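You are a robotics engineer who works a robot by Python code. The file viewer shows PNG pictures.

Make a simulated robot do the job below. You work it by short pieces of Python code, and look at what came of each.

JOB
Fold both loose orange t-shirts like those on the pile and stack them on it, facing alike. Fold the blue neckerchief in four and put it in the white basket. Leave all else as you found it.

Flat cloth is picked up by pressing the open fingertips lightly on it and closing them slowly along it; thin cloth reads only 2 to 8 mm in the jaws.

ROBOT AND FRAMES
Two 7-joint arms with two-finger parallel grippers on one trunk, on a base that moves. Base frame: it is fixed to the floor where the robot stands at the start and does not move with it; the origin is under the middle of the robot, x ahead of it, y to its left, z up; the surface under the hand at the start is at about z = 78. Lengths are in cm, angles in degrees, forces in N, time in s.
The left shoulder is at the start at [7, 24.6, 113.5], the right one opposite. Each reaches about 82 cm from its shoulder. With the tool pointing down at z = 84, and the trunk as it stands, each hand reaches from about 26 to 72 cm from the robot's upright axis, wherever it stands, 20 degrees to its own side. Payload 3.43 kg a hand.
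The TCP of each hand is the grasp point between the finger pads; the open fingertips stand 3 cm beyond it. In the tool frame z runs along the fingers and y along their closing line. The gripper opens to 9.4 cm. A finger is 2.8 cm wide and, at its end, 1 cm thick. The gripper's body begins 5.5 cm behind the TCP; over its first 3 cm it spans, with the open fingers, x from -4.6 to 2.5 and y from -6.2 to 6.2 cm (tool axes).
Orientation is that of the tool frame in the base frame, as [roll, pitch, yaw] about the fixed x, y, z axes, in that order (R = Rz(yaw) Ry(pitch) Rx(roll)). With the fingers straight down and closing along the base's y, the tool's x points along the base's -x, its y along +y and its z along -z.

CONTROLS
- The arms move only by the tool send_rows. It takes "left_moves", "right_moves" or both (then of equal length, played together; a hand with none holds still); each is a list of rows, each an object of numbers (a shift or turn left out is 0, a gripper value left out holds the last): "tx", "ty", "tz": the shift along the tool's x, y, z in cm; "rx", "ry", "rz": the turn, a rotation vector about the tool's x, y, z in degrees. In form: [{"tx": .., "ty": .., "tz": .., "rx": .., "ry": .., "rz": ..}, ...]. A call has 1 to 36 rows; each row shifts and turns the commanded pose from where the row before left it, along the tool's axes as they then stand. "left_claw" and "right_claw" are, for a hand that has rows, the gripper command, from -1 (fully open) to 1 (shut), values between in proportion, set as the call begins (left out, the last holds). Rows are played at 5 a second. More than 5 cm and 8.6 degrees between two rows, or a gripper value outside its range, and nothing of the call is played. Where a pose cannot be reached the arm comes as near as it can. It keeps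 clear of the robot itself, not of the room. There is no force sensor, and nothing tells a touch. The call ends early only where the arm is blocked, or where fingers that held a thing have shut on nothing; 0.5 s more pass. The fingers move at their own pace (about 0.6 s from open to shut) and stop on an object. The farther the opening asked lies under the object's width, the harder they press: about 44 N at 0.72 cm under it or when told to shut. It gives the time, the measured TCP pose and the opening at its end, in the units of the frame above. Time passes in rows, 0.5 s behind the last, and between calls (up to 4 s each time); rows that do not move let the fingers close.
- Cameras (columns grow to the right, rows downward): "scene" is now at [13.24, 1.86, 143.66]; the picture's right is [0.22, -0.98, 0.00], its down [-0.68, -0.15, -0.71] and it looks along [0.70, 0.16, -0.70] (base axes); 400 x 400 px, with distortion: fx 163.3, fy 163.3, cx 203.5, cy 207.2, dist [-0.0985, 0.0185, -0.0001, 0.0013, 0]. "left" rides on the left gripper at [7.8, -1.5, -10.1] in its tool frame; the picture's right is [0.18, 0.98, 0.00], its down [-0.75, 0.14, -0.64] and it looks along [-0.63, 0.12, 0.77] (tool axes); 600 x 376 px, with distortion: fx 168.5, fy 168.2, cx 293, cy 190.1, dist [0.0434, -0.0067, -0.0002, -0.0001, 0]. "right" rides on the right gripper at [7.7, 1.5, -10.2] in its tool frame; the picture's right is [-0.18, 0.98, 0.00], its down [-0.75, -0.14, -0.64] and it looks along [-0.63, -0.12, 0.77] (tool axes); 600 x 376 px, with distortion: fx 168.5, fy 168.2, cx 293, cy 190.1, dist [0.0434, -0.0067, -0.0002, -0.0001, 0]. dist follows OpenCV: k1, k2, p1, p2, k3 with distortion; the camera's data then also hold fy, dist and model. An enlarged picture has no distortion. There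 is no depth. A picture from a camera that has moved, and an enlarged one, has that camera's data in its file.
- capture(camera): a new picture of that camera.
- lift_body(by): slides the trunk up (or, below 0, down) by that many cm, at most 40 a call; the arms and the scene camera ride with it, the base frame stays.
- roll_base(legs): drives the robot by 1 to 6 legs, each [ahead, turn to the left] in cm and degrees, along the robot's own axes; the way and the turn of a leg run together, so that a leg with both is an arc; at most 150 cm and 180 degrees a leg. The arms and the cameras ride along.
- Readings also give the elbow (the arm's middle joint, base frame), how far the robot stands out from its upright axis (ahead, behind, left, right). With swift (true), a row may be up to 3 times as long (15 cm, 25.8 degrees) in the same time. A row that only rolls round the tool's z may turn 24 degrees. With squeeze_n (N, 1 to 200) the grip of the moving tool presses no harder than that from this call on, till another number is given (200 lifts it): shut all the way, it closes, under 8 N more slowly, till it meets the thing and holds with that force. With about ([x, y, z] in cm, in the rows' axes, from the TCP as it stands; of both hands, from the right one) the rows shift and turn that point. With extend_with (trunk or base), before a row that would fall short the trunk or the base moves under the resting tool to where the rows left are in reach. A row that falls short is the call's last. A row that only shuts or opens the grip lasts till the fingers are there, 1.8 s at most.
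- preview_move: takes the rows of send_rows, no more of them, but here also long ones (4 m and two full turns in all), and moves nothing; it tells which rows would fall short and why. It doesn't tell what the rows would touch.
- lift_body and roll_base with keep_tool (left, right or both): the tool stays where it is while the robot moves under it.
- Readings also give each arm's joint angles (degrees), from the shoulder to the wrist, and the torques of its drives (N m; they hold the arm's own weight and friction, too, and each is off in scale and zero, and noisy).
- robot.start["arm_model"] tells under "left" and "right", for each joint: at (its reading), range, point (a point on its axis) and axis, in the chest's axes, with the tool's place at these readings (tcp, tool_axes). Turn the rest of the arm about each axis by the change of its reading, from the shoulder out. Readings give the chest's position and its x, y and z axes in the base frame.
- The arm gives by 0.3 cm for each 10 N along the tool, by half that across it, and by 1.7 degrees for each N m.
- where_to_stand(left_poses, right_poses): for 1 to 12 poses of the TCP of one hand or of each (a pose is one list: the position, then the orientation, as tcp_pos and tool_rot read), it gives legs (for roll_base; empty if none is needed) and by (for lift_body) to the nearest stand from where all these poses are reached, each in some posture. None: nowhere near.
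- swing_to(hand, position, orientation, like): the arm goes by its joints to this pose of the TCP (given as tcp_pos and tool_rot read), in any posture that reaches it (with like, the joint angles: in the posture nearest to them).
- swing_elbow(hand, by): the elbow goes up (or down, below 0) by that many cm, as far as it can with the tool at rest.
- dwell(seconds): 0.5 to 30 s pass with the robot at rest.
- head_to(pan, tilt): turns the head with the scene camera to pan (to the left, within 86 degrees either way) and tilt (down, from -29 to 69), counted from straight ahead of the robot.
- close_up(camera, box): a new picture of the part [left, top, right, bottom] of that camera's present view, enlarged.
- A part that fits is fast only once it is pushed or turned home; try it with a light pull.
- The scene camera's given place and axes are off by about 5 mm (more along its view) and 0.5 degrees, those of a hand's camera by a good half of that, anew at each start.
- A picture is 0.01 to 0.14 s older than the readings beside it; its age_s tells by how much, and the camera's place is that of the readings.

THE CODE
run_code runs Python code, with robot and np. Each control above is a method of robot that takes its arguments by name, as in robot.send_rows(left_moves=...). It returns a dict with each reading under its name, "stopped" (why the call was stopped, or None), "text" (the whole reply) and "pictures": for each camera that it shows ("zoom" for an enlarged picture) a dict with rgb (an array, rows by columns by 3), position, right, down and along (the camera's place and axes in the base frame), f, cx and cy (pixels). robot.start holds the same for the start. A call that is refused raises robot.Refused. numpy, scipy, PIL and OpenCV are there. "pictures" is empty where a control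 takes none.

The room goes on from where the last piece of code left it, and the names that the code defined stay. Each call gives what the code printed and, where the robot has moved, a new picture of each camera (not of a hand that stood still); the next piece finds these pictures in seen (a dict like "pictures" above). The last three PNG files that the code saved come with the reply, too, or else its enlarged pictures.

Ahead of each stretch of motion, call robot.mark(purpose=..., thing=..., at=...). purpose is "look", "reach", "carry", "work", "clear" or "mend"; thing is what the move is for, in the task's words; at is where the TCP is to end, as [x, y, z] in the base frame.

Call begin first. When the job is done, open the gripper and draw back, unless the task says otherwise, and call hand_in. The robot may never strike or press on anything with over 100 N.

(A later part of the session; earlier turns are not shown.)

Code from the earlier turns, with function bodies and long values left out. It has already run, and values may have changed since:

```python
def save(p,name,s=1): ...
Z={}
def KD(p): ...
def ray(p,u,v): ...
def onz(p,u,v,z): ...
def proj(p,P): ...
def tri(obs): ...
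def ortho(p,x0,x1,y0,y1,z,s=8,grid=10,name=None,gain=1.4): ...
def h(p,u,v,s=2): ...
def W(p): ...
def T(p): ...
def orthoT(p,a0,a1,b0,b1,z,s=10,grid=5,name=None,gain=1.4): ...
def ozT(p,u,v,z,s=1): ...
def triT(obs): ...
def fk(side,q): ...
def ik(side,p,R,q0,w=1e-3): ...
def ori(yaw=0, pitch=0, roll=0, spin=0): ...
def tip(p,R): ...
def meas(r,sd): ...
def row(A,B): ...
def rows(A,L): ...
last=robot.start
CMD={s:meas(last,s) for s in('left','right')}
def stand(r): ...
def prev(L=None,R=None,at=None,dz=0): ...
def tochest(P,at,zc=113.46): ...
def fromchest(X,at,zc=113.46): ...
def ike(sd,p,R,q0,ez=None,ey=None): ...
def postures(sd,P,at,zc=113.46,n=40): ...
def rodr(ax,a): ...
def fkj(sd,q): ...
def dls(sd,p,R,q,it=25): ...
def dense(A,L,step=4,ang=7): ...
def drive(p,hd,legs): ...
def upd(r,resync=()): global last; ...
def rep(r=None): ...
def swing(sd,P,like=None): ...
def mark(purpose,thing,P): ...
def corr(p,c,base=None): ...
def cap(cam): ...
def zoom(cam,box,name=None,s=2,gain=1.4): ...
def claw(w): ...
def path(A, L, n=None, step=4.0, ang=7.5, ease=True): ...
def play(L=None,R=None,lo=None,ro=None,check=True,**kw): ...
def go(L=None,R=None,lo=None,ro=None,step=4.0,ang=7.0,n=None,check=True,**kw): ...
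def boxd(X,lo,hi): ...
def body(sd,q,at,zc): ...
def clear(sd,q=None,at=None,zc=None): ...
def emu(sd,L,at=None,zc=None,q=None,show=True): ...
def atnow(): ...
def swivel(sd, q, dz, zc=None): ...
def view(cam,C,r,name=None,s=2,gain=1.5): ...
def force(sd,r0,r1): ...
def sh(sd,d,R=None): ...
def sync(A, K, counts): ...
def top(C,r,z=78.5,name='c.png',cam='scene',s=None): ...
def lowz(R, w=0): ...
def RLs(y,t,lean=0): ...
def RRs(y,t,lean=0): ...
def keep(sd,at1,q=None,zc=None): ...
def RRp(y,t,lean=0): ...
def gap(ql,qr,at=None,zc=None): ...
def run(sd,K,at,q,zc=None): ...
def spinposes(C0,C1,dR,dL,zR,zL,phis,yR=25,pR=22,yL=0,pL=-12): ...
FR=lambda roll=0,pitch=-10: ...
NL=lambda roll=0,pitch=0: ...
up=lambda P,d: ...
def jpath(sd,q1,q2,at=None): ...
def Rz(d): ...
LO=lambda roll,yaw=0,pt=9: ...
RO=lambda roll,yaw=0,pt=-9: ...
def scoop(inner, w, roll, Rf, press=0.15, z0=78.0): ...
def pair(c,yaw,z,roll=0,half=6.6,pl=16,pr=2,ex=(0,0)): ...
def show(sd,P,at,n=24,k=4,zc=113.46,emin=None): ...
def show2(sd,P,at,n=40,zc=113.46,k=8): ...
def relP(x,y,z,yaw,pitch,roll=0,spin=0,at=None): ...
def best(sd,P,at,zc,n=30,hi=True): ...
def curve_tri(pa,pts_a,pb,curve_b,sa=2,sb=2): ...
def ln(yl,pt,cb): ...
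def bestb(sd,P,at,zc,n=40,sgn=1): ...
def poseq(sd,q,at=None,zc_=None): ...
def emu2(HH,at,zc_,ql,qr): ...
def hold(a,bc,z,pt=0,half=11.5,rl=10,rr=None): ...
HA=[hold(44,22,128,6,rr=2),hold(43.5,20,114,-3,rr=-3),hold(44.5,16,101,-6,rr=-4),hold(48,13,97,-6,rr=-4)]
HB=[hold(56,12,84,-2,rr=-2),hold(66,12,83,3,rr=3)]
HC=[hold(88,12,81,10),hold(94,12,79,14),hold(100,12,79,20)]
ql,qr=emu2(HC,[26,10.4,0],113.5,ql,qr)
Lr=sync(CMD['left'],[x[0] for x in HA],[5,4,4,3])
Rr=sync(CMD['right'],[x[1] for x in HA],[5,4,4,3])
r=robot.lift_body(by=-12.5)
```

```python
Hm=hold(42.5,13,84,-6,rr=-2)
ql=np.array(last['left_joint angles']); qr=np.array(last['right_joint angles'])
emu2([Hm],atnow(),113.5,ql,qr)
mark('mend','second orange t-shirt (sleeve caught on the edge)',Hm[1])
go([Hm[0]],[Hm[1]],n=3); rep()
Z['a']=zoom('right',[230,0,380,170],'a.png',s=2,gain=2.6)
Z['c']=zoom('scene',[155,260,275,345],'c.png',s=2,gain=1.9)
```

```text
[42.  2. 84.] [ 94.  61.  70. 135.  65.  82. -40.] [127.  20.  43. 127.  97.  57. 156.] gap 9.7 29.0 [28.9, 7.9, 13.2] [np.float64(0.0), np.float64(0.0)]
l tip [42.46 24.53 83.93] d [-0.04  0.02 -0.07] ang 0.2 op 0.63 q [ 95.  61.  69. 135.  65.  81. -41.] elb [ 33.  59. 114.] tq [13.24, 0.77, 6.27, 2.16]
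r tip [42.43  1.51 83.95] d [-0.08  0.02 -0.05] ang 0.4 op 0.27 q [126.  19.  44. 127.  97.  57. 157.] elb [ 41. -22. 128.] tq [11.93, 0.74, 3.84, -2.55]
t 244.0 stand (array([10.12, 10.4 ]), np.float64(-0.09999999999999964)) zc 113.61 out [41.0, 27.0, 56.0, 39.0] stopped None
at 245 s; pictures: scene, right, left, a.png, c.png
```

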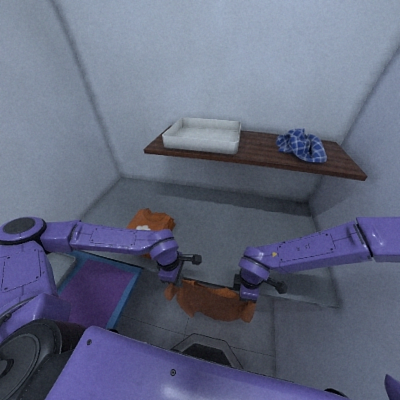

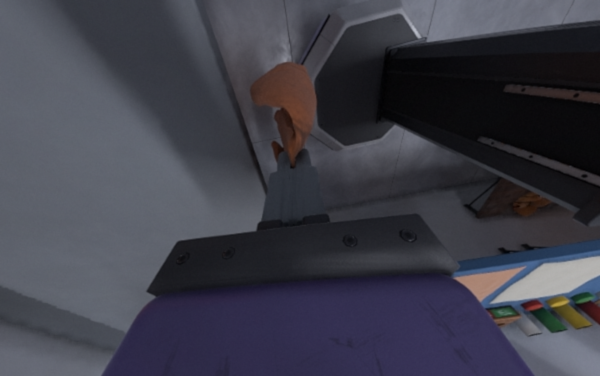

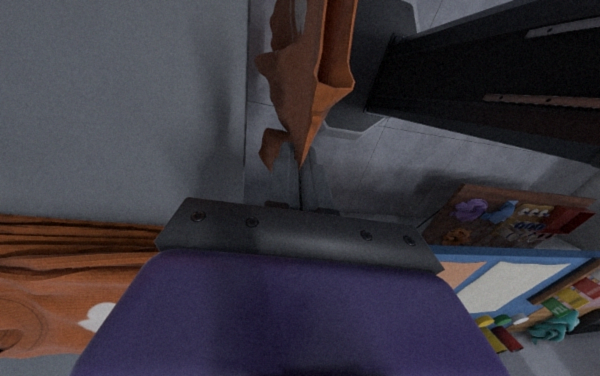

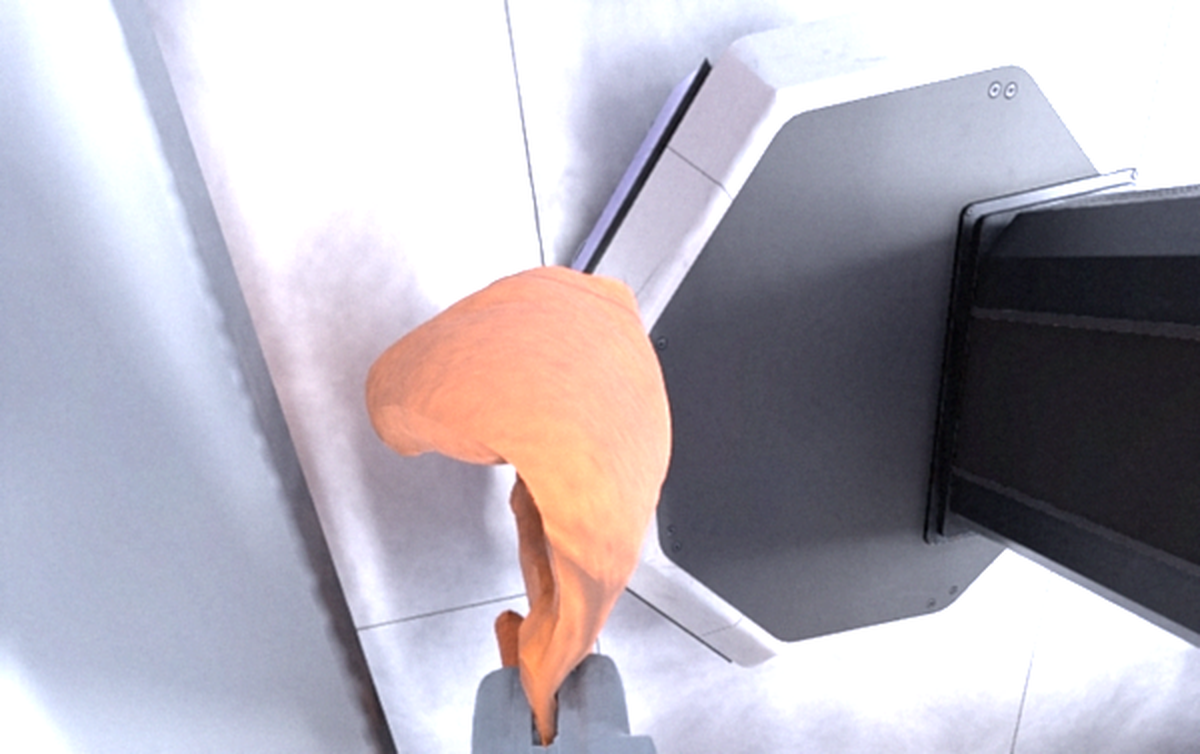

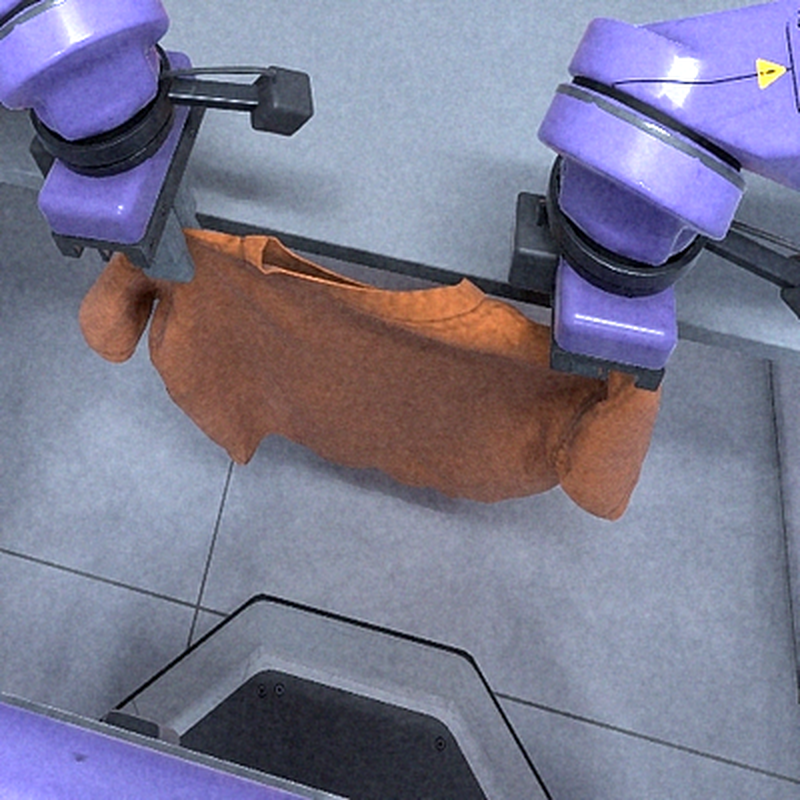

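```python
HB=[hold(54,12,83,-3,rr=-1),hold(67,12,82.5,3,rr=4)]
mark('work','second orange t-shirt (lay it flat)',HB[-1][0])
go([x[0] for x in HB],[x[1] for x in HB],step=2.2); rep(); print(clear('right'))
Z['c']=zoom('scene',[140,200,300,340],'c.png',s=2,gain=1.9)
```

```text
l tip [67.06 23.46 82.41] d [ 0.07 -0.05 -0.09] ang 0.3 op 0.63 q [ 90.  36.  74.  84.  75.  77. -65.] elb [ 42.  49. 113.] tq [21.45, 1.68, 6.7, -0.22]
r tip [67.03  0.4  82.36] d [ 0.06 -0.09 -0.14] ang 0.5 op 0.27 q [109.  16.  45.  80. 104.  62. 120.] elb [ 44. -21. 121.] tq [18.35, 0.78, 4.51, -4.56]
t 248.8 stand (array([10.11, 10.4 ]), np.float64(-0.09999999999999964)) zc 113.57 out [62.0, 27.0, 47.0, 38.0] stopped None
{'shelf': 10.5, 'wall': 9.7, 'table': 12.0}
at 249 s; pictures: scene, right, left, c.png
```

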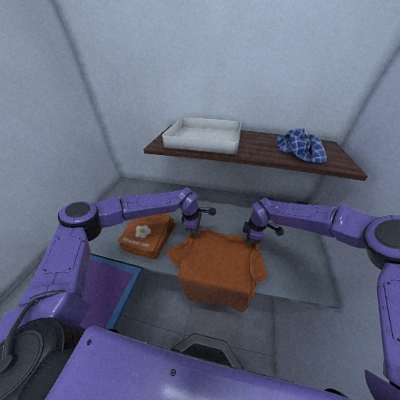

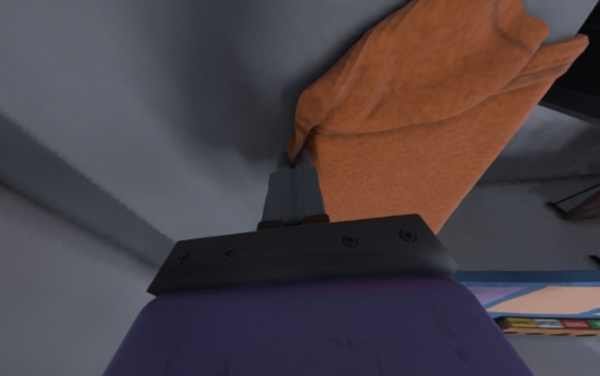

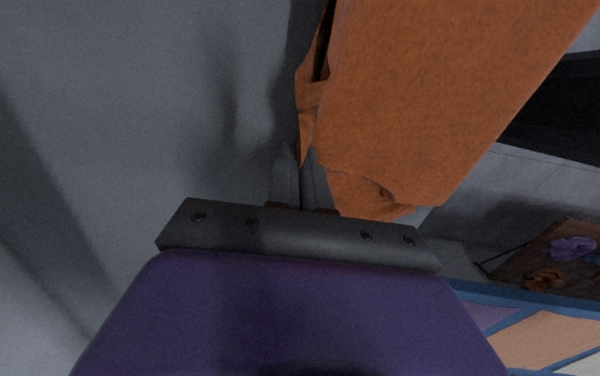

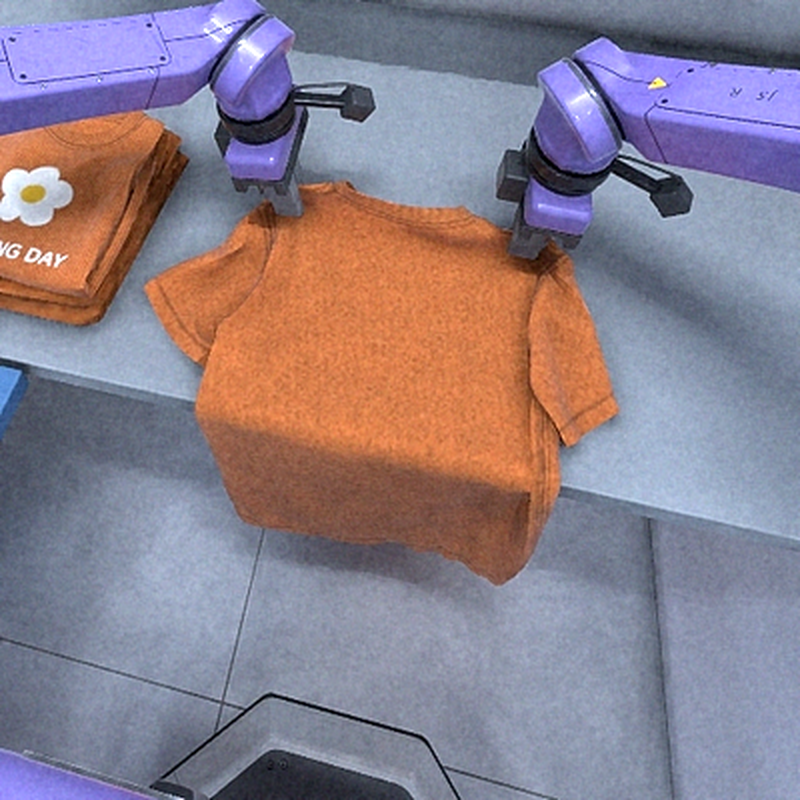

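```python
ql=np.array(last['left_joint angles']); qr=np.array(last['right_joint angles'])
for z_ in [113.5,110.5]:
    print(z_,clear('left',ql,[26,10.4,0],z_),clear('right',qr,[26,10.4,0],z_))
    emu2([hold(88,12,80,10),hold(94,12,79,14),hold(101,12,79,22)],[26,10.4,0],z_,ql,qr)
```

```text
113.5 {'shelf': 3.9, 'wall': 51.6, 'table': 11.5} {'shelf': 0.7, 'wall': 9.8, 'table': 11.9}
[88.  0. 80.] [ 86.  31.  75.  75.  73.  69. -66.] [102.  18.  48.  73. 103.  52. 118.] gap 12.5 5.3 [2.2, 8.8, 8.9] [np.float64(0.0), np.float64(0.0)]
[94.  0. 79.] [ 83.  22.  77.  56.  76.  66. -75.] [ 95.  12.  51.  54. 106.  54. 107.] gap 12.5 5.4 [3.0, 12.1, 7.5] [np.float64(0.0), np.float64(0.0)]
[101.   0.  79.] [ 79.   7.  82.  27.  80.  60. -89.] [ 82.  -2.  56.  18. 109.  57.  89.] gap 12.5 6.2 [5.9, 15.8, 6.6] [np.float64(0.0), np.float64(0.0)]
110.5 {'shelf': 6.6, 'wall': 51.6, 'table': 8.5} {'shelf': 3.0, 'wall': 9.8, 'table': 8.9}
[88.  0. 80.] [ 90.  32.  75.  77.  73.  72. -66.] [106.  19.  48.  75. 104.  55. 117.] gap 12.5 5.9 [2.8, 8.3, 8.9] [np.float64(0.0), np.float64(0.0)]
[94.  0. 79.] [ 86.  23.  77.  59.  76.  69. -75.] [ 98.  13.  51.  57. 106.  56. 107.] gap 12.5 6.1 [3.5, 11.5, 7.5] [np.float64(0.0), np.float64(0.0)]
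[101.   0.  79.] [ 82.  11.  81.  34.  78.  63. -86.] [ 88.   2.  55.  29. 108.  56.  94.] gap 12.5 6.8 [5.7, 15.8, 6.5] [np.float64(0.0), np.float64(0.0)]
at 249 s; pictures: none, as the robot has not moved
```

```python
q2=swivel('right',qr,-7); q2=q2[0] if isinstance(q2,tuple) else q2
print(np.round(q2),clear('right',q2))
a_,b_=emu2([hold(76,12,80.5,11)],atnow(),113.5,ql,q2)
print(clear('left',a_,[26,10.4,0]),clear('right',b_,[26,10.4,0]))
emu2([hold(94,12,79,14),hold(101,12,79,22)],[26,10.4,0],113.5,a_,b_);
```

```text
[ 93.  26.  70.  80.  74.  80. 119.] {'shelf': 10.5, 'wall': 5.7, 'table': 12.0}
[76.  0. 80.] [ 85.  25.  76.  62.  76.  70. -73.] [ 86.  20.  75.  60.  77.  69. 109.] gap 12.5 9.3 [9.3, 8.5, 9.3] [np.float64(0.0), np.float64(0.0)]
{'shelf': 4.1, 'wall': 51.3, 'table': 9.0} {'shelf': 3.9, 'wall': 8.6, 'table': 9.4}
[94.  0. 79.] [ 83.  22.  77.  56.  76.  66. -75.] [ 83.  17.  76.  54.  77.  66. 107.] gap 12.5 5.4 [5.3, 10.0, 7.5] [np.float64(0.0), np.float64(0.0)]
[101.   0.  79.] [ 79.   7.  82.  27.  80.  60. -89.] [78. -0. 81. 18. 82. 61. 89.] gap 12.5 6.1 [6.4, 15.8, 6.5] [np.float64(0.0), np.float64(0.0)]
at 249 s; pictures: none, as the robot has not moved
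```

```python
Hn=hold(76,12,80.3,11)
mark('work','second orange t-shirt (lay it flat)',hold(92,12,80.3,11)[0])
r=robot.swing_elbow(hand='right',by=-7); upd(r)
go([Hn[0]],[Hn[1]],step=2.2); rep()
cl=[clear(sd,np.array(last[sd+'_joint angles']),[26,10.4,0]) for sd in ('left','right')]; print(cl)
if min(c['shelf'] for c in cl)>2.5:
    r=robot.roll_base(legs=[[15.8,0]]); upd(r,['left','right']); rep()
top([73,12],34,78.3,'c.png')
```

```text
l tip [75.99 23.53 80.24] d [-0.01  0.02 -0.06] ang 0.3 op 0.63 q [ 86.  25.  76.  62.  76.  70. -74.] elb [ 44.  44. 111.] tq [23.0, 1.66, 6.11, -0.19]
r tip [75.93  0.45 80.2 ] d [-0.06 -0.04 -0.1 ] ang 0.2 op 0.27 q [ 87.  19.  73.  58.  79.  68. 109.] elb [ 45. -21. 111.] tq [19.87, 1.33, 6.05, -2.66]
t 252.8 stand (array([10.11, 10.4 ]), np.float64(-0.09999999999999964)) zc 113.47 out [69.0, 27.0, 42.0, 39.0] stopped None
[{'shelf': 4.3, 'wall': 51.6, 'table': 8.7}, {'shelf': 4.0, 'wall': 9.2, 'table': 9.1}]
l tip [92.07 23.51 80.09] d [0. 0. 0.] ang 0.0 op 0.63 q [ 86.  25.  76.  62.  76.  70. -74.] elb [ 60.  44. 111.] tq [23.13, 1.06, 6.58, -0.72]
r tip [92.04  0.37 80.04] d [0. 0. 0.] ang 0.0 op 0.27 q [ 87.  19.  73.  58.  79.  68. 109.] elb [ 61. -21. 111.] tq [19.79, 0.45, 5.91, -2.82]
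t 254.8 stand (array([25.98, 10.19]), np.float64(-0.09999999999999964)) zc 113.47 out [70.0, 27.0, 42.0, 39.0] stopped None
at 255 s; pictures: scene, right, left, c.png
```

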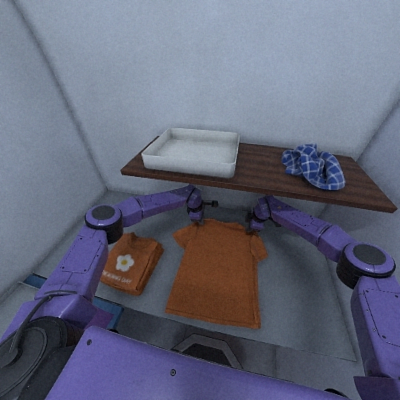

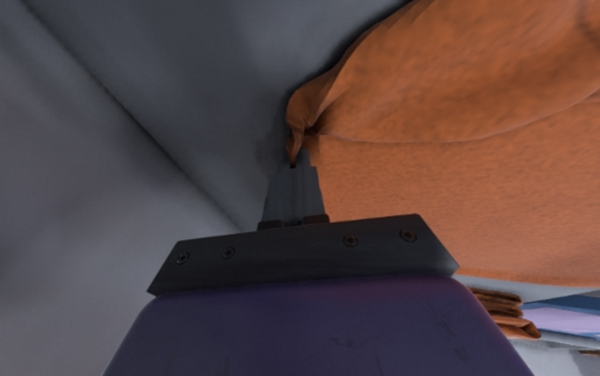

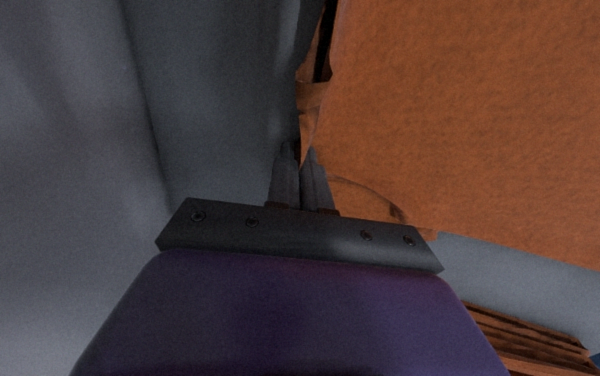

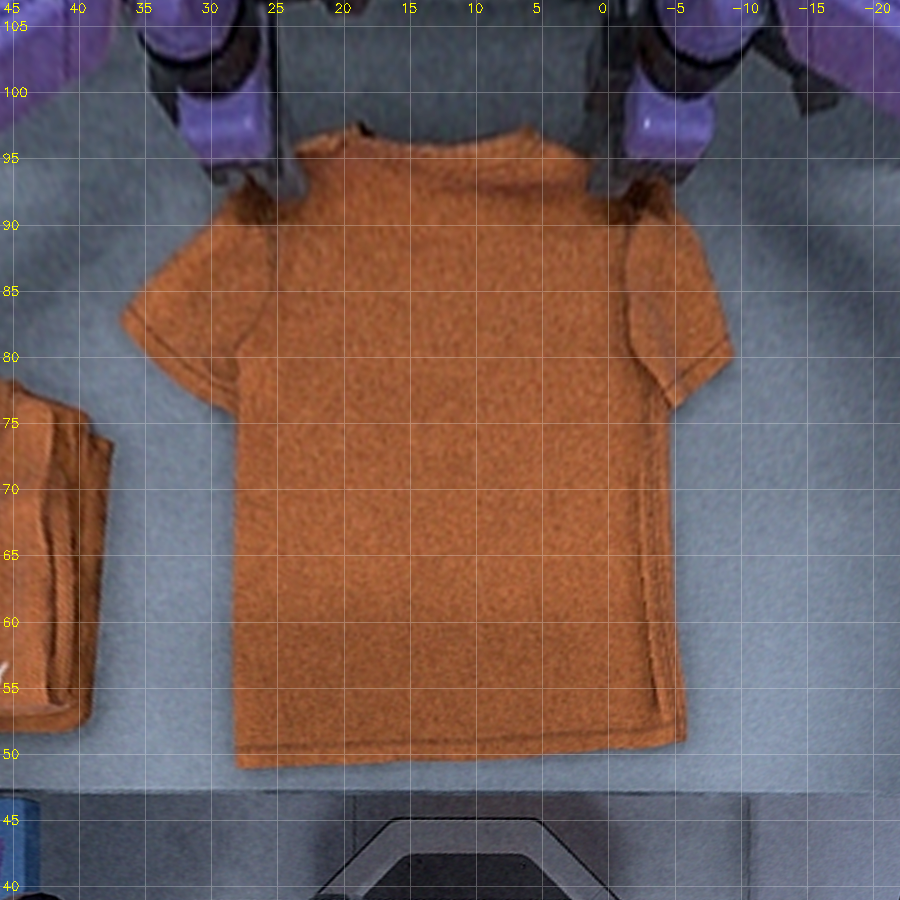

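```python
print(lowz(ori(0,12,10,-90),4.0), lowz(ori(0,12,10,-90),0.3))
Hd=hold(92.6,11.95,79.7,11,11.6)
mark('clear','second orange t-shirt',hold(95.5,12,86,12)[0])
go([Hd[0]],[Hd[1]],n=1)
H2=[hold(93.2,11.95,79.8,11,11.6),hold(96,11.95,80.4,12,11.6),hold(96,12,86,14,12.5)]
Lr=sync(CMD['left'],[x[0] for x in H2],[2,2,2]); Rr=sync(CMD['right'],[x[1] for x in H2],[2,2,2])
ql=np.array(last['left_joint angles']); qr=np.array(last['right_joint angles'])
a_,b_=emu2(H2,atnow(),113.5,ql,qr)
```

```text
0.7991565329073378 0.4145199048944831
[93.  0. 80.] [ 84.  22.  76.  56.  78.  70. -77.] [ 85.  16.  73.  53.  81.  69. 105.] gap 12.7 4.5 [4.3, 10.0, 8.6] [np.float64(0.0), np.float64(0.0)]
[96.  0. 80.] [ 83.  16.  78.  44.  80.  71. -84.] [84. 10. 75. 39. 83. 70. 97.] gap 12.7 4.2 [4.1, 13.3, 9.1] [np.float64(0.0), np.float64(0.0)]
[96. -0. 86.] [ 90.  22.  77.  53.  79.  74. -81.] [ 91.  16.  74.  50.  81.  73. 101.] gap 14.4 0.2 [-0.1, 10.3, 14.5] [np.float64(0.0), np.float64(0.0)]
at 256 s; pictures: scene, right, left
```

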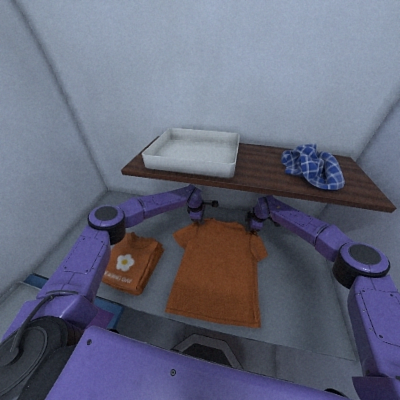

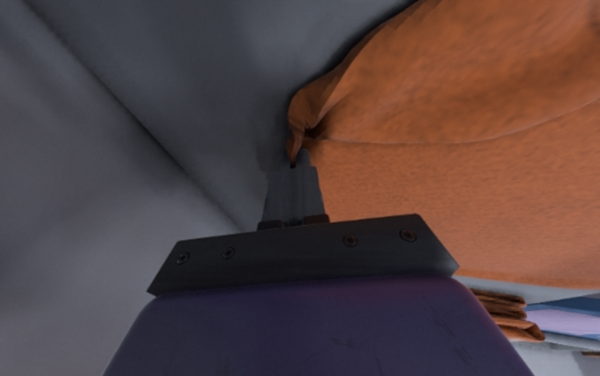

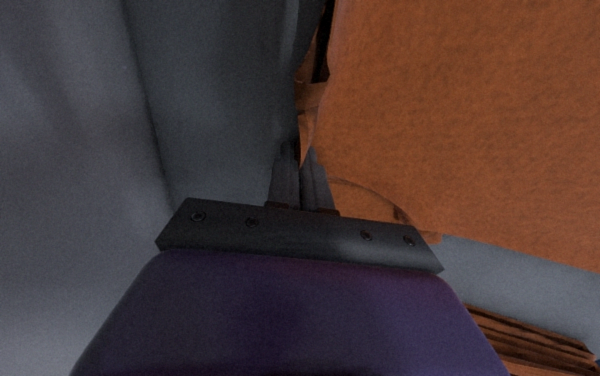

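```python
H2=[hold(93.2,11.95,79.8,11,11.6),hold(96.2,11.95,80.4,14,11.6),hold(97.5,12,83.5,27,12.0)]
a_,b_=emu2(H2,atnow(),113.5,ql,qr)
if min(clear('left',a_)['shelf'],clear('right',b_)['shelf'])>2.5:
    Lr=sync(CMD['left'],[x[0] for x in H2],[2,2,2]); Rr=sync(CMD['right'],[x[1] for x in H2],[2,2,2])
    play(Lr,Rr,lo=4,ro=4); rep()
    top([74,11],29,78.3,'c.png')
    Z['a']=view('scene',[72,-4,78.3],24,'a.png',s=2,gain=1.9)
```

```text
[93.  0. 80.] [ 84.  22.  76.  56.  78.  70. -77.] [ 85.  16.  73.  53.  81.  69. 105.] gap 12.7 4.5 [4.3, 10.0, 8.6] [np.float64(0.0), np.float64(0.0)]
[96.  0. 80.] [ 83.  17.  78.  47.  79.  68. -82.] [ 84.  12.  75.  43.  82.  68. 100.] gap 12.7 4.3 [4.2, 12.5, 8.9] [np.float64(0.0), np.float64(0.0)]
[98.  0. 84.] [ 87.  27.  76.  64.  69.  56. -65.] [ 89.  21.  72.  61.  71.  55. 119.] gap 13.4 3.5 [3.0, 7.9, 10.4] [np.float64(0.0), np.float64(0.0)]
l tip [97.26 24.   83.67] d [-0.25  0.    0.17] ang 0.1 op 4.03 q [ 87.  27.  76.  65.  69.  56. -64.] elb [ 60.  45. 111.] tq [23.69, 1.09, 6.35, 0.59]
r tip [97.36  0.02 83.66] d [-0.15  0.02  0.16] ang 0.1 op 3.95 q [ 89.  21.  73.  62.  71.  55. 119.] elb [ 61. -22. 112.] tq [20.33, -0.14, 6.63, -2.01]
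t 258.2 stand (array([25.98, 10.19]), np.float64(-0.09999999999999964)) zc 113.47 out [74.0, 27.0, 43.0, 40.0] stopped None
at 258 s; pictures: scene, right, left, c.png, a.png
```

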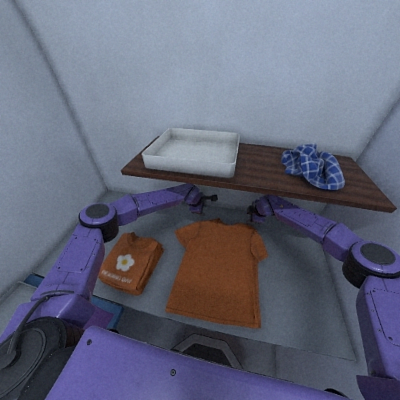

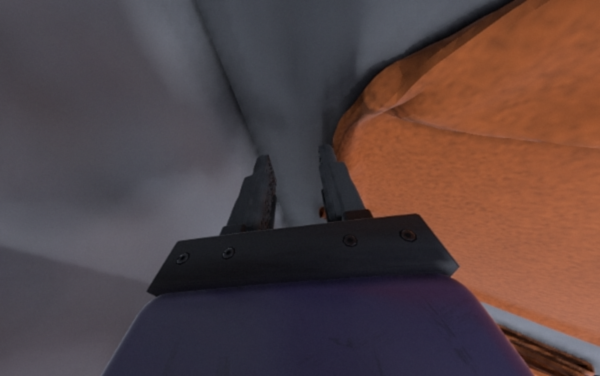

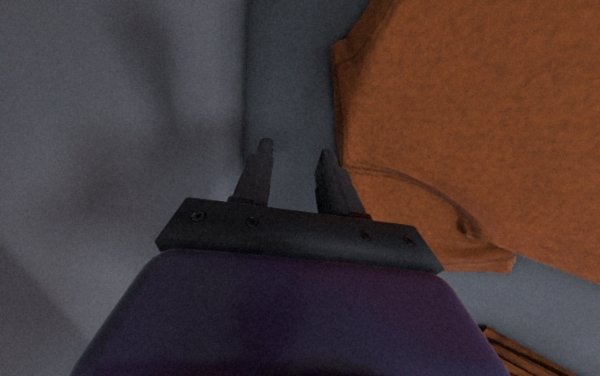

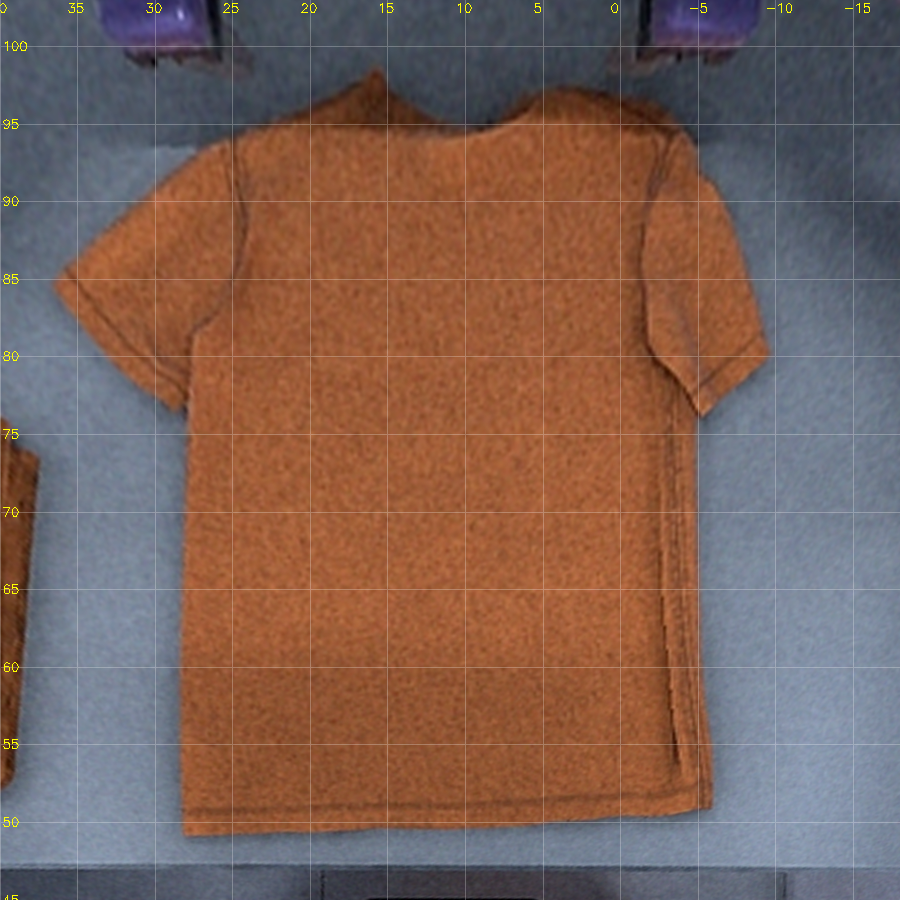

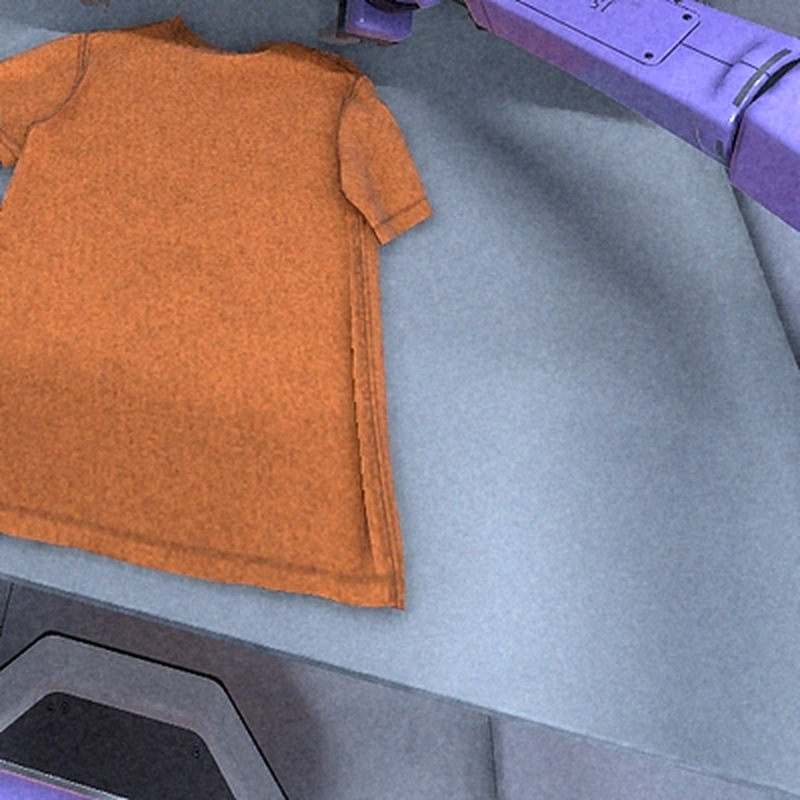

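```python
Z['a']=view('scene',[86,-3,78.3],13,'a.png',s=2,gain=2.0)
Z['b']=view('scene',[58,-2,78.3],13,'b.png',s=2,gain=1.9)
Z['c']=zoom('right',[310,0,600,220],'c.png',s=2,gain=2.2)
```

```text
at 258 s; pictures: a.png, b.png, c.png
```

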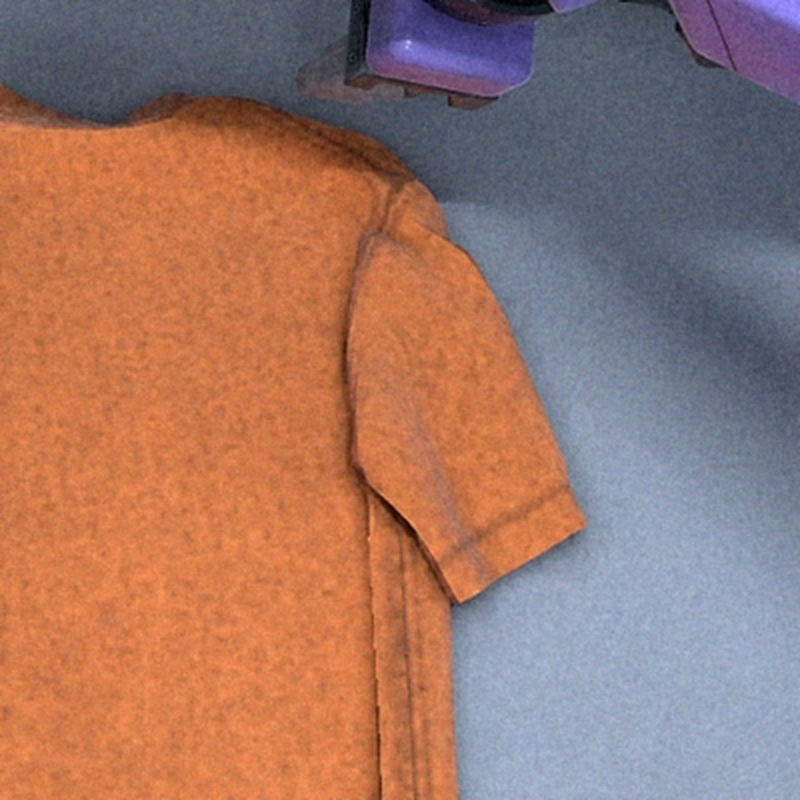

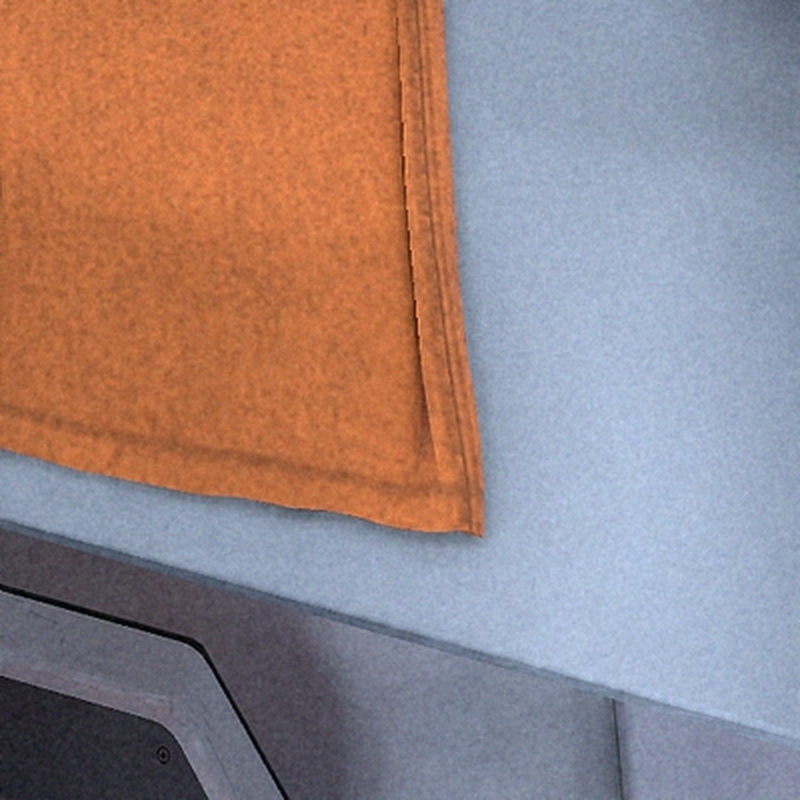

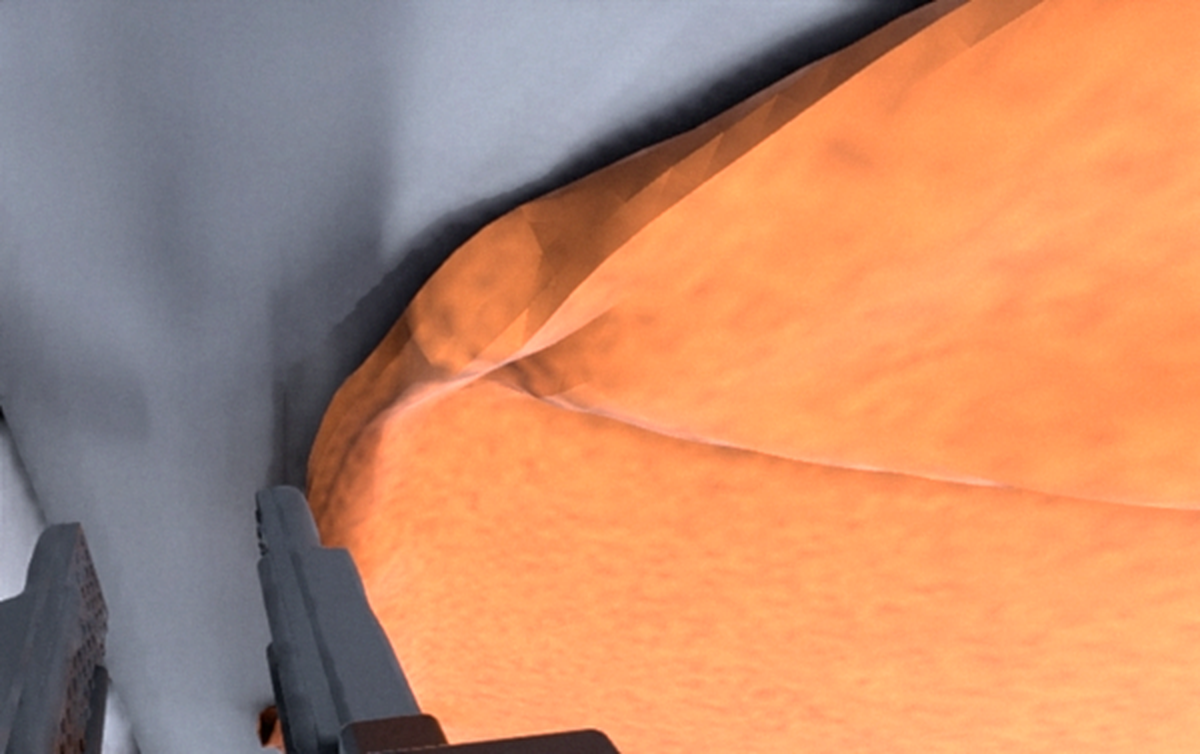

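```python
def PP(c,yaw,pt,zl,w=3.8,roll=0,spin=180):
    R=ori(yaw,pt,roll,spin); return tip([c[0],c[1],zl+lowz(R,w)],R)
def emuP(KL,KR,ql=None,qr=None,at=None,zc_=None):
    at=atnow() if at is None else at; zc_=last['chest position'][2] if zc_ is None else zc_
    ql=np.array(last['left_joint angles']) if ql is None else ql; qr=np.array(last['right_joint angles']) if qr is None else qr
    for Pl,Pr in zip(KL,KR):
        ql=emu('left',[Pl],at=at,zc=zc_,q=ql,show=False); qr=emu('right',[Pr],at=at,zc=zc_,q=qr,show=False)
        e=[float(round(np.linalg.norm(poseq(sd,q,at,zc_)[0]-P[0]),1)) for sd,q,P in (('left',ql,Pl),('right',qr,Pr))]
        cl,cr=clear('left',ql,at,zc_),clear('right',qr,at,zc_)
        print(np.round(Pl[0]+3*Pl[1][:,2]),np.round(ql),'|',np.round(Pr[0]+3*Pr[1][:,2]),np.round(qr),'gap',gap(ql,qr,at,zc_),'shelf',cl['shelf'],cr['shelf'],'wall',cr['wall'],e)
    return ql,qr
top([84,30],10,78.3,'a.png'); top([53,24],8,78.3,'b.png')
nL=np.array([-0.68,0.74]); eL=np.array([82.0,33.7]); cF=eL-2.35*nL; cN=np.array([52.1,28.1-2.35])
KL=[tip([91,28,83.5],ori(10,26,0,-140)),PP(cF,42.6,18,81.5),PP(cF,42.6,18,78.05)]
KR=[tip([76,10,85],ori(0,15,5,-130)),PP(cN,0,4,82),PP(cN,0,4,78.05)]
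ql,qr=emuP(KL,KR)
bl=19.9; pF=cF-1.4*nL; pN=cN-[0,1.4]
mF=np.array([pF[0],2*bl-pF[1]]); mN=np.array([pN[0],2*bl-pN[1]])
ql,qr=emuP([PP((pF+mF)/2,0,24,86),PP(mF,-42.6,18,79.5)],[PP((pN+mN)/2,0,4,81.5),PP(mN,0,4,79.3)],ql,qr)
```

```text
[91. 28. 84.] [90. 35. 74. 85. 46. 73.  9.] | [76. 10. 85.] [103.  19.  64. 101.  64.  70. 114.] gap 8.2 shelf 4.4 6.3 wall 8.5 [0.0, 0.0]
[84. 32. 82.] [85. 41. 80. 93. 38. 95. 71.] | [52. 26. 82.] [102. -17.  69. 100.  72.  78.  92.] gap 8.5 shelf 6.2 12.0 wall 15.5 [0.0, 0.0]
[84. 32. 78.] [81. 40. 79. 90. 37. 91. 73.] | [52. 26. 78.] [ 97. -19.  65.  97.  69.  75.  94.] gap 10.0 shelf 8.9 12.1 wall 15.5 [0.0, 0.0]
[85. 20. 87.] [89. 34. 80. 98. 41. 84. 46.] | [52. 20. 82.] [104.  -7.  67. 112.  69.  75.  96.] gap 11.3 shelf 3.4 10.9 wall 15.5 [0.0, 0.0]
[85.  9. 80.] [82. 17. 81. 77. 59. 70.  1.] | [52. 15. 79.] [103.  -1.  62. 119.  64.  72. 100.] gap 11.1 shelf 7.1 10.2 wall 15.5 [0.0, 0.0]
at 258 s; pictures: a.png, b.png
```

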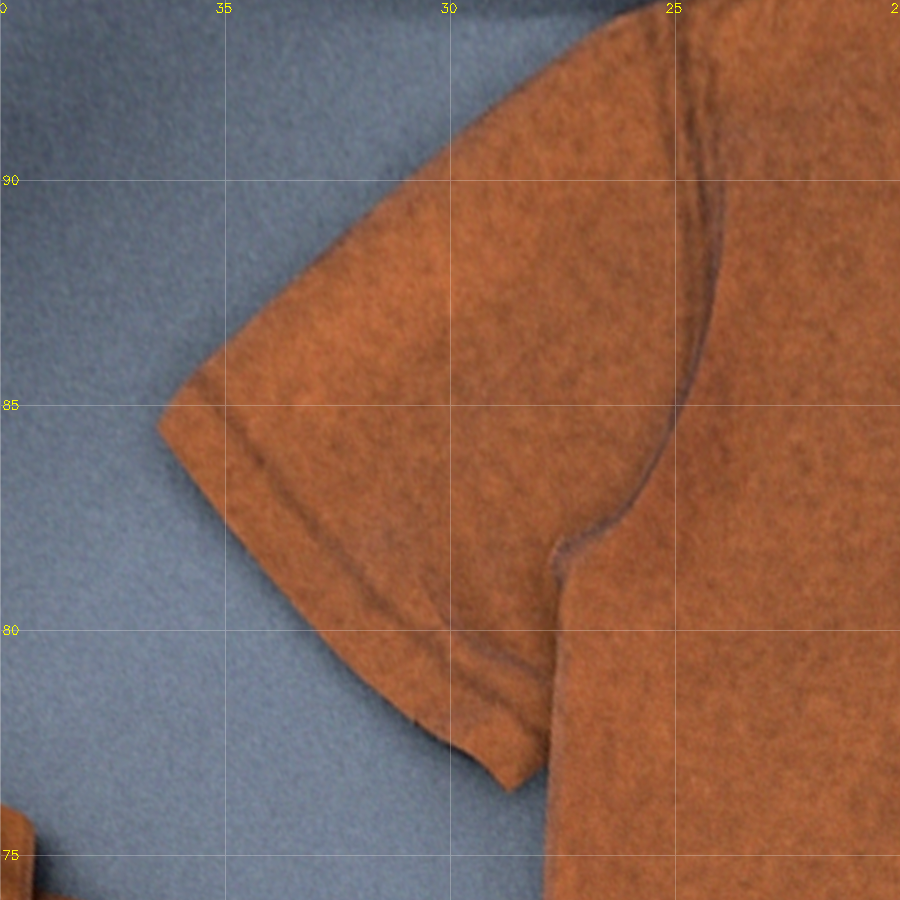

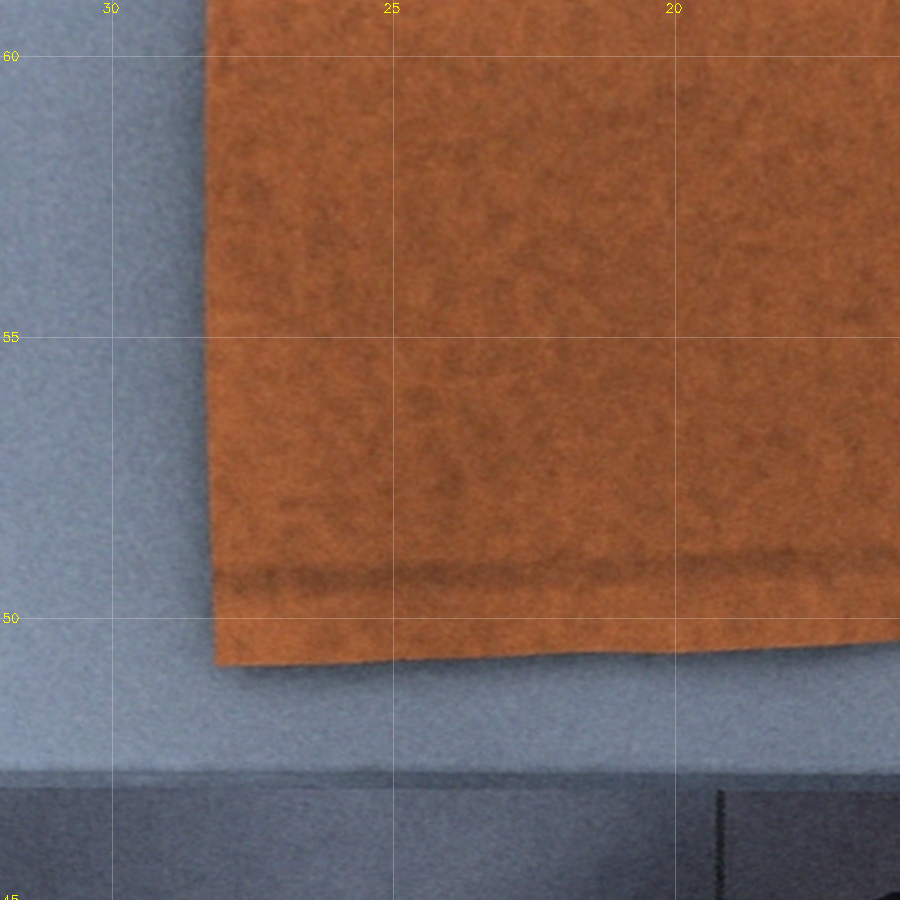

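```python
yF=39.5; nL=np.array([-np.sin(np.radians(yF)),np.cos(np.radians(yF))]); eL=np.array([81.8,34.3]); cF=eL-2.35*nL; cN=np.array([51.9,28.2-2.35])
KL=[tip([91,28,83.5],ori(10,26,0,-140)),PP(cF,yF,18,81.3),PP(cF,yF,18,79.0),PP(cF,yF,18,78.1)]
KR=[tip([76,9,85],ori(0,15,5,-130)),PP(cN,0,4,81.8),PP(cN,0,4,79.0),PP(cN,0,4,78.1)]
mark('reach','second orange t-shirt (left cuff and hem corner)',KL[-1])
Lr=sync(CMD['left'],KL,[9,10,2,2]); Rr=sync(CMD['right'],KR,[9,10,2,2])
play(Lr,Rr,lo=3.8,ro=3.8); rep()
Z['a']=zoom('left',[200,70,400,250],'a.png',s=2,gain=2.0); Z['b']=zoom('right',[200,70,400,250],'b.png',s=2,gain=1.8)
```

```text
l tip [83.05 32.46 78.72] d [-0.25 -0.01  0.18] ang 0.3 op 3.72 q [81. 42. 79. 93. 37. 90. 71.] elb [ 56.  52. 109.] tq [18.45, 1.24, 7.1, 1.04]
r tip [51.73 25.91 78.35] d [-0.17  0.08  0.15] ang 0.3 op 3.67 q [ 95. -18.  66.  97.  66.  78.  93.] elb [ 59.  -3. 115.] tq [10.75, 0.26, 6.4, -1.39]
t 263.5 stand (array([25.98, 10.19]), np.float64(-0.09999999999999964)) zc 113.39 out [61.0, 27.0, 49.0, 32.0] stopped None
at 264 s; pictures: scene, right, left, a.png, b.png
```

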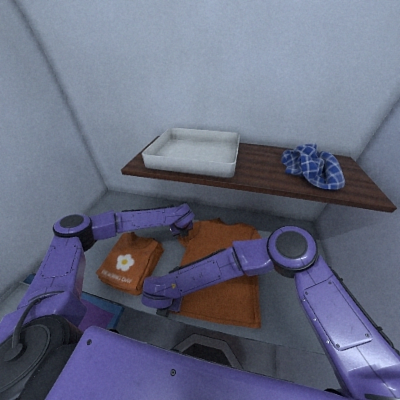

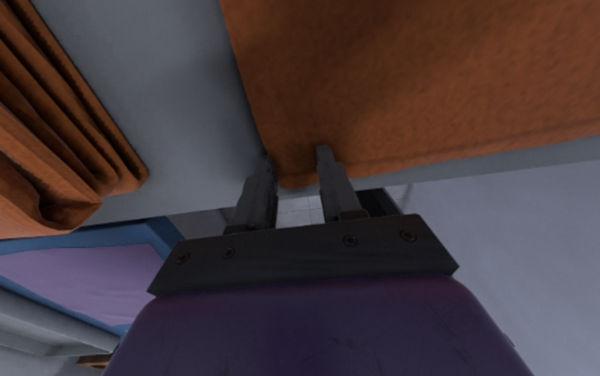

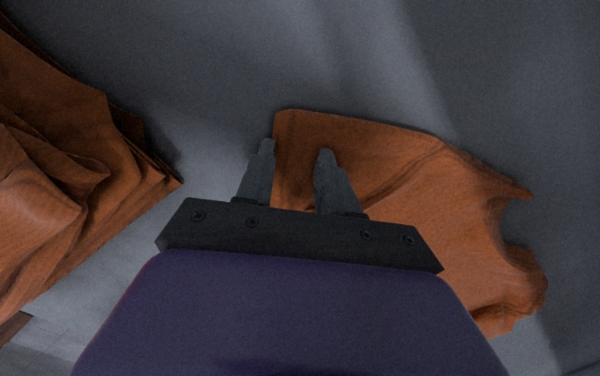

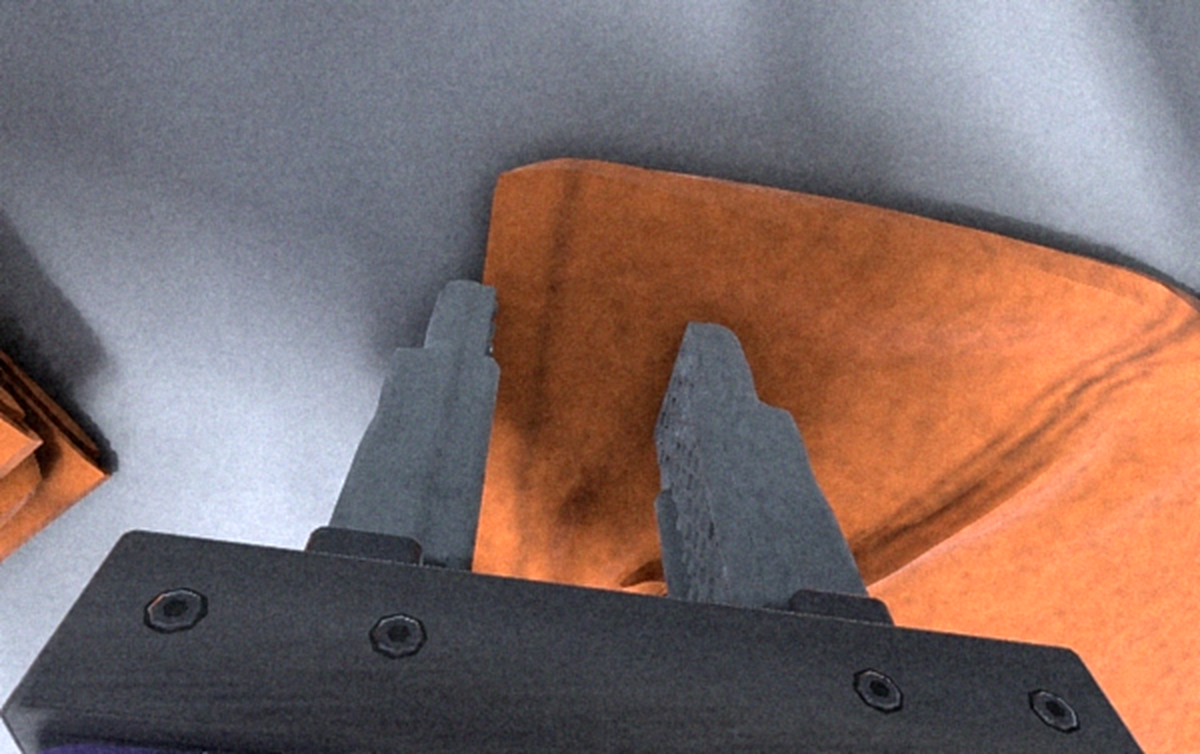

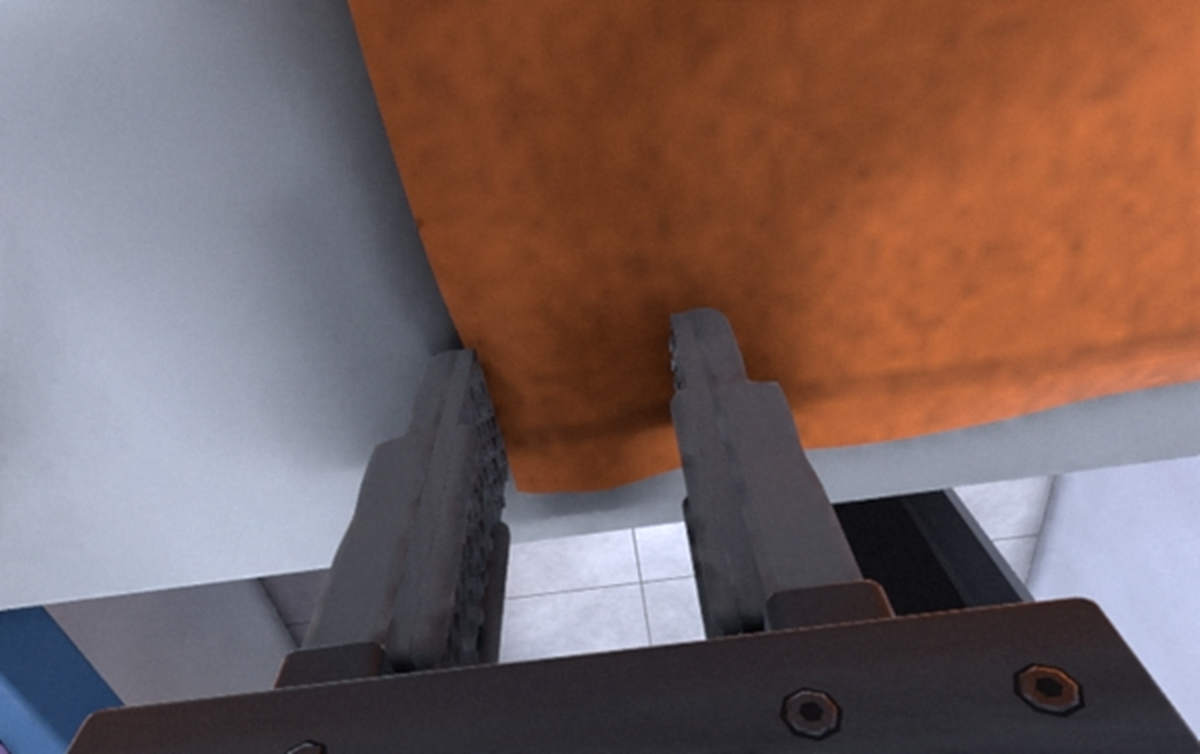

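```python
nN=np.array([0,1.])
mark('reach','second orange t-shirt (pinch cuff and hem corner)',PP(cF-1.4*nL,yF,18,78.1))
go([PP(cF-0.5*nL,yF,18,78.05)],[PP(cN-0.5*nN,0,4,78.05)],lo=2.6,ro=2.6,n=2,squeeze_n=20)
go([PP(cF-1.4*nL,yF,18,78.05)],[PP(cN-1.4*nN,0,4,78.05)],lo=0,ro=0,n=4,squeeze_n=20); rep()
Z['a']=zoom('left',[200,70,400,250],'a.png',s=2,gain=2.0); Z['b']=zoom('right',[200,70,400,250],'b.png',s=2,gain=1.8)
```

```text
l tip [83.94 31.41 78.71] d [-0.25  0.02  0.22] ang 0.2 op 0.36 q [81. 40. 80. 90. 38. 90. 70.] elb [ 57.  51. 109.] tq [17.79, 2.27, 6.22, 2.41]
r tip [51.78 24.51 78.36] d [-0.12  0.07  0.21] ang 0.3 op 0.38 q [ 96. -16.  66. 100.  65.  78.  94.] elb [ 60.  -4. 115.] tq [10.86, 0.37, 5.7, -1.28]
t 266.0 stand (array([25.98, 10.19]), np.float64(-0.09999999999999964)) zc 113.39 out [62.0, 27.0, 48.0, 31.0] stopped None
at 266 s; pictures: scene, right, left, a.png, b.png
```

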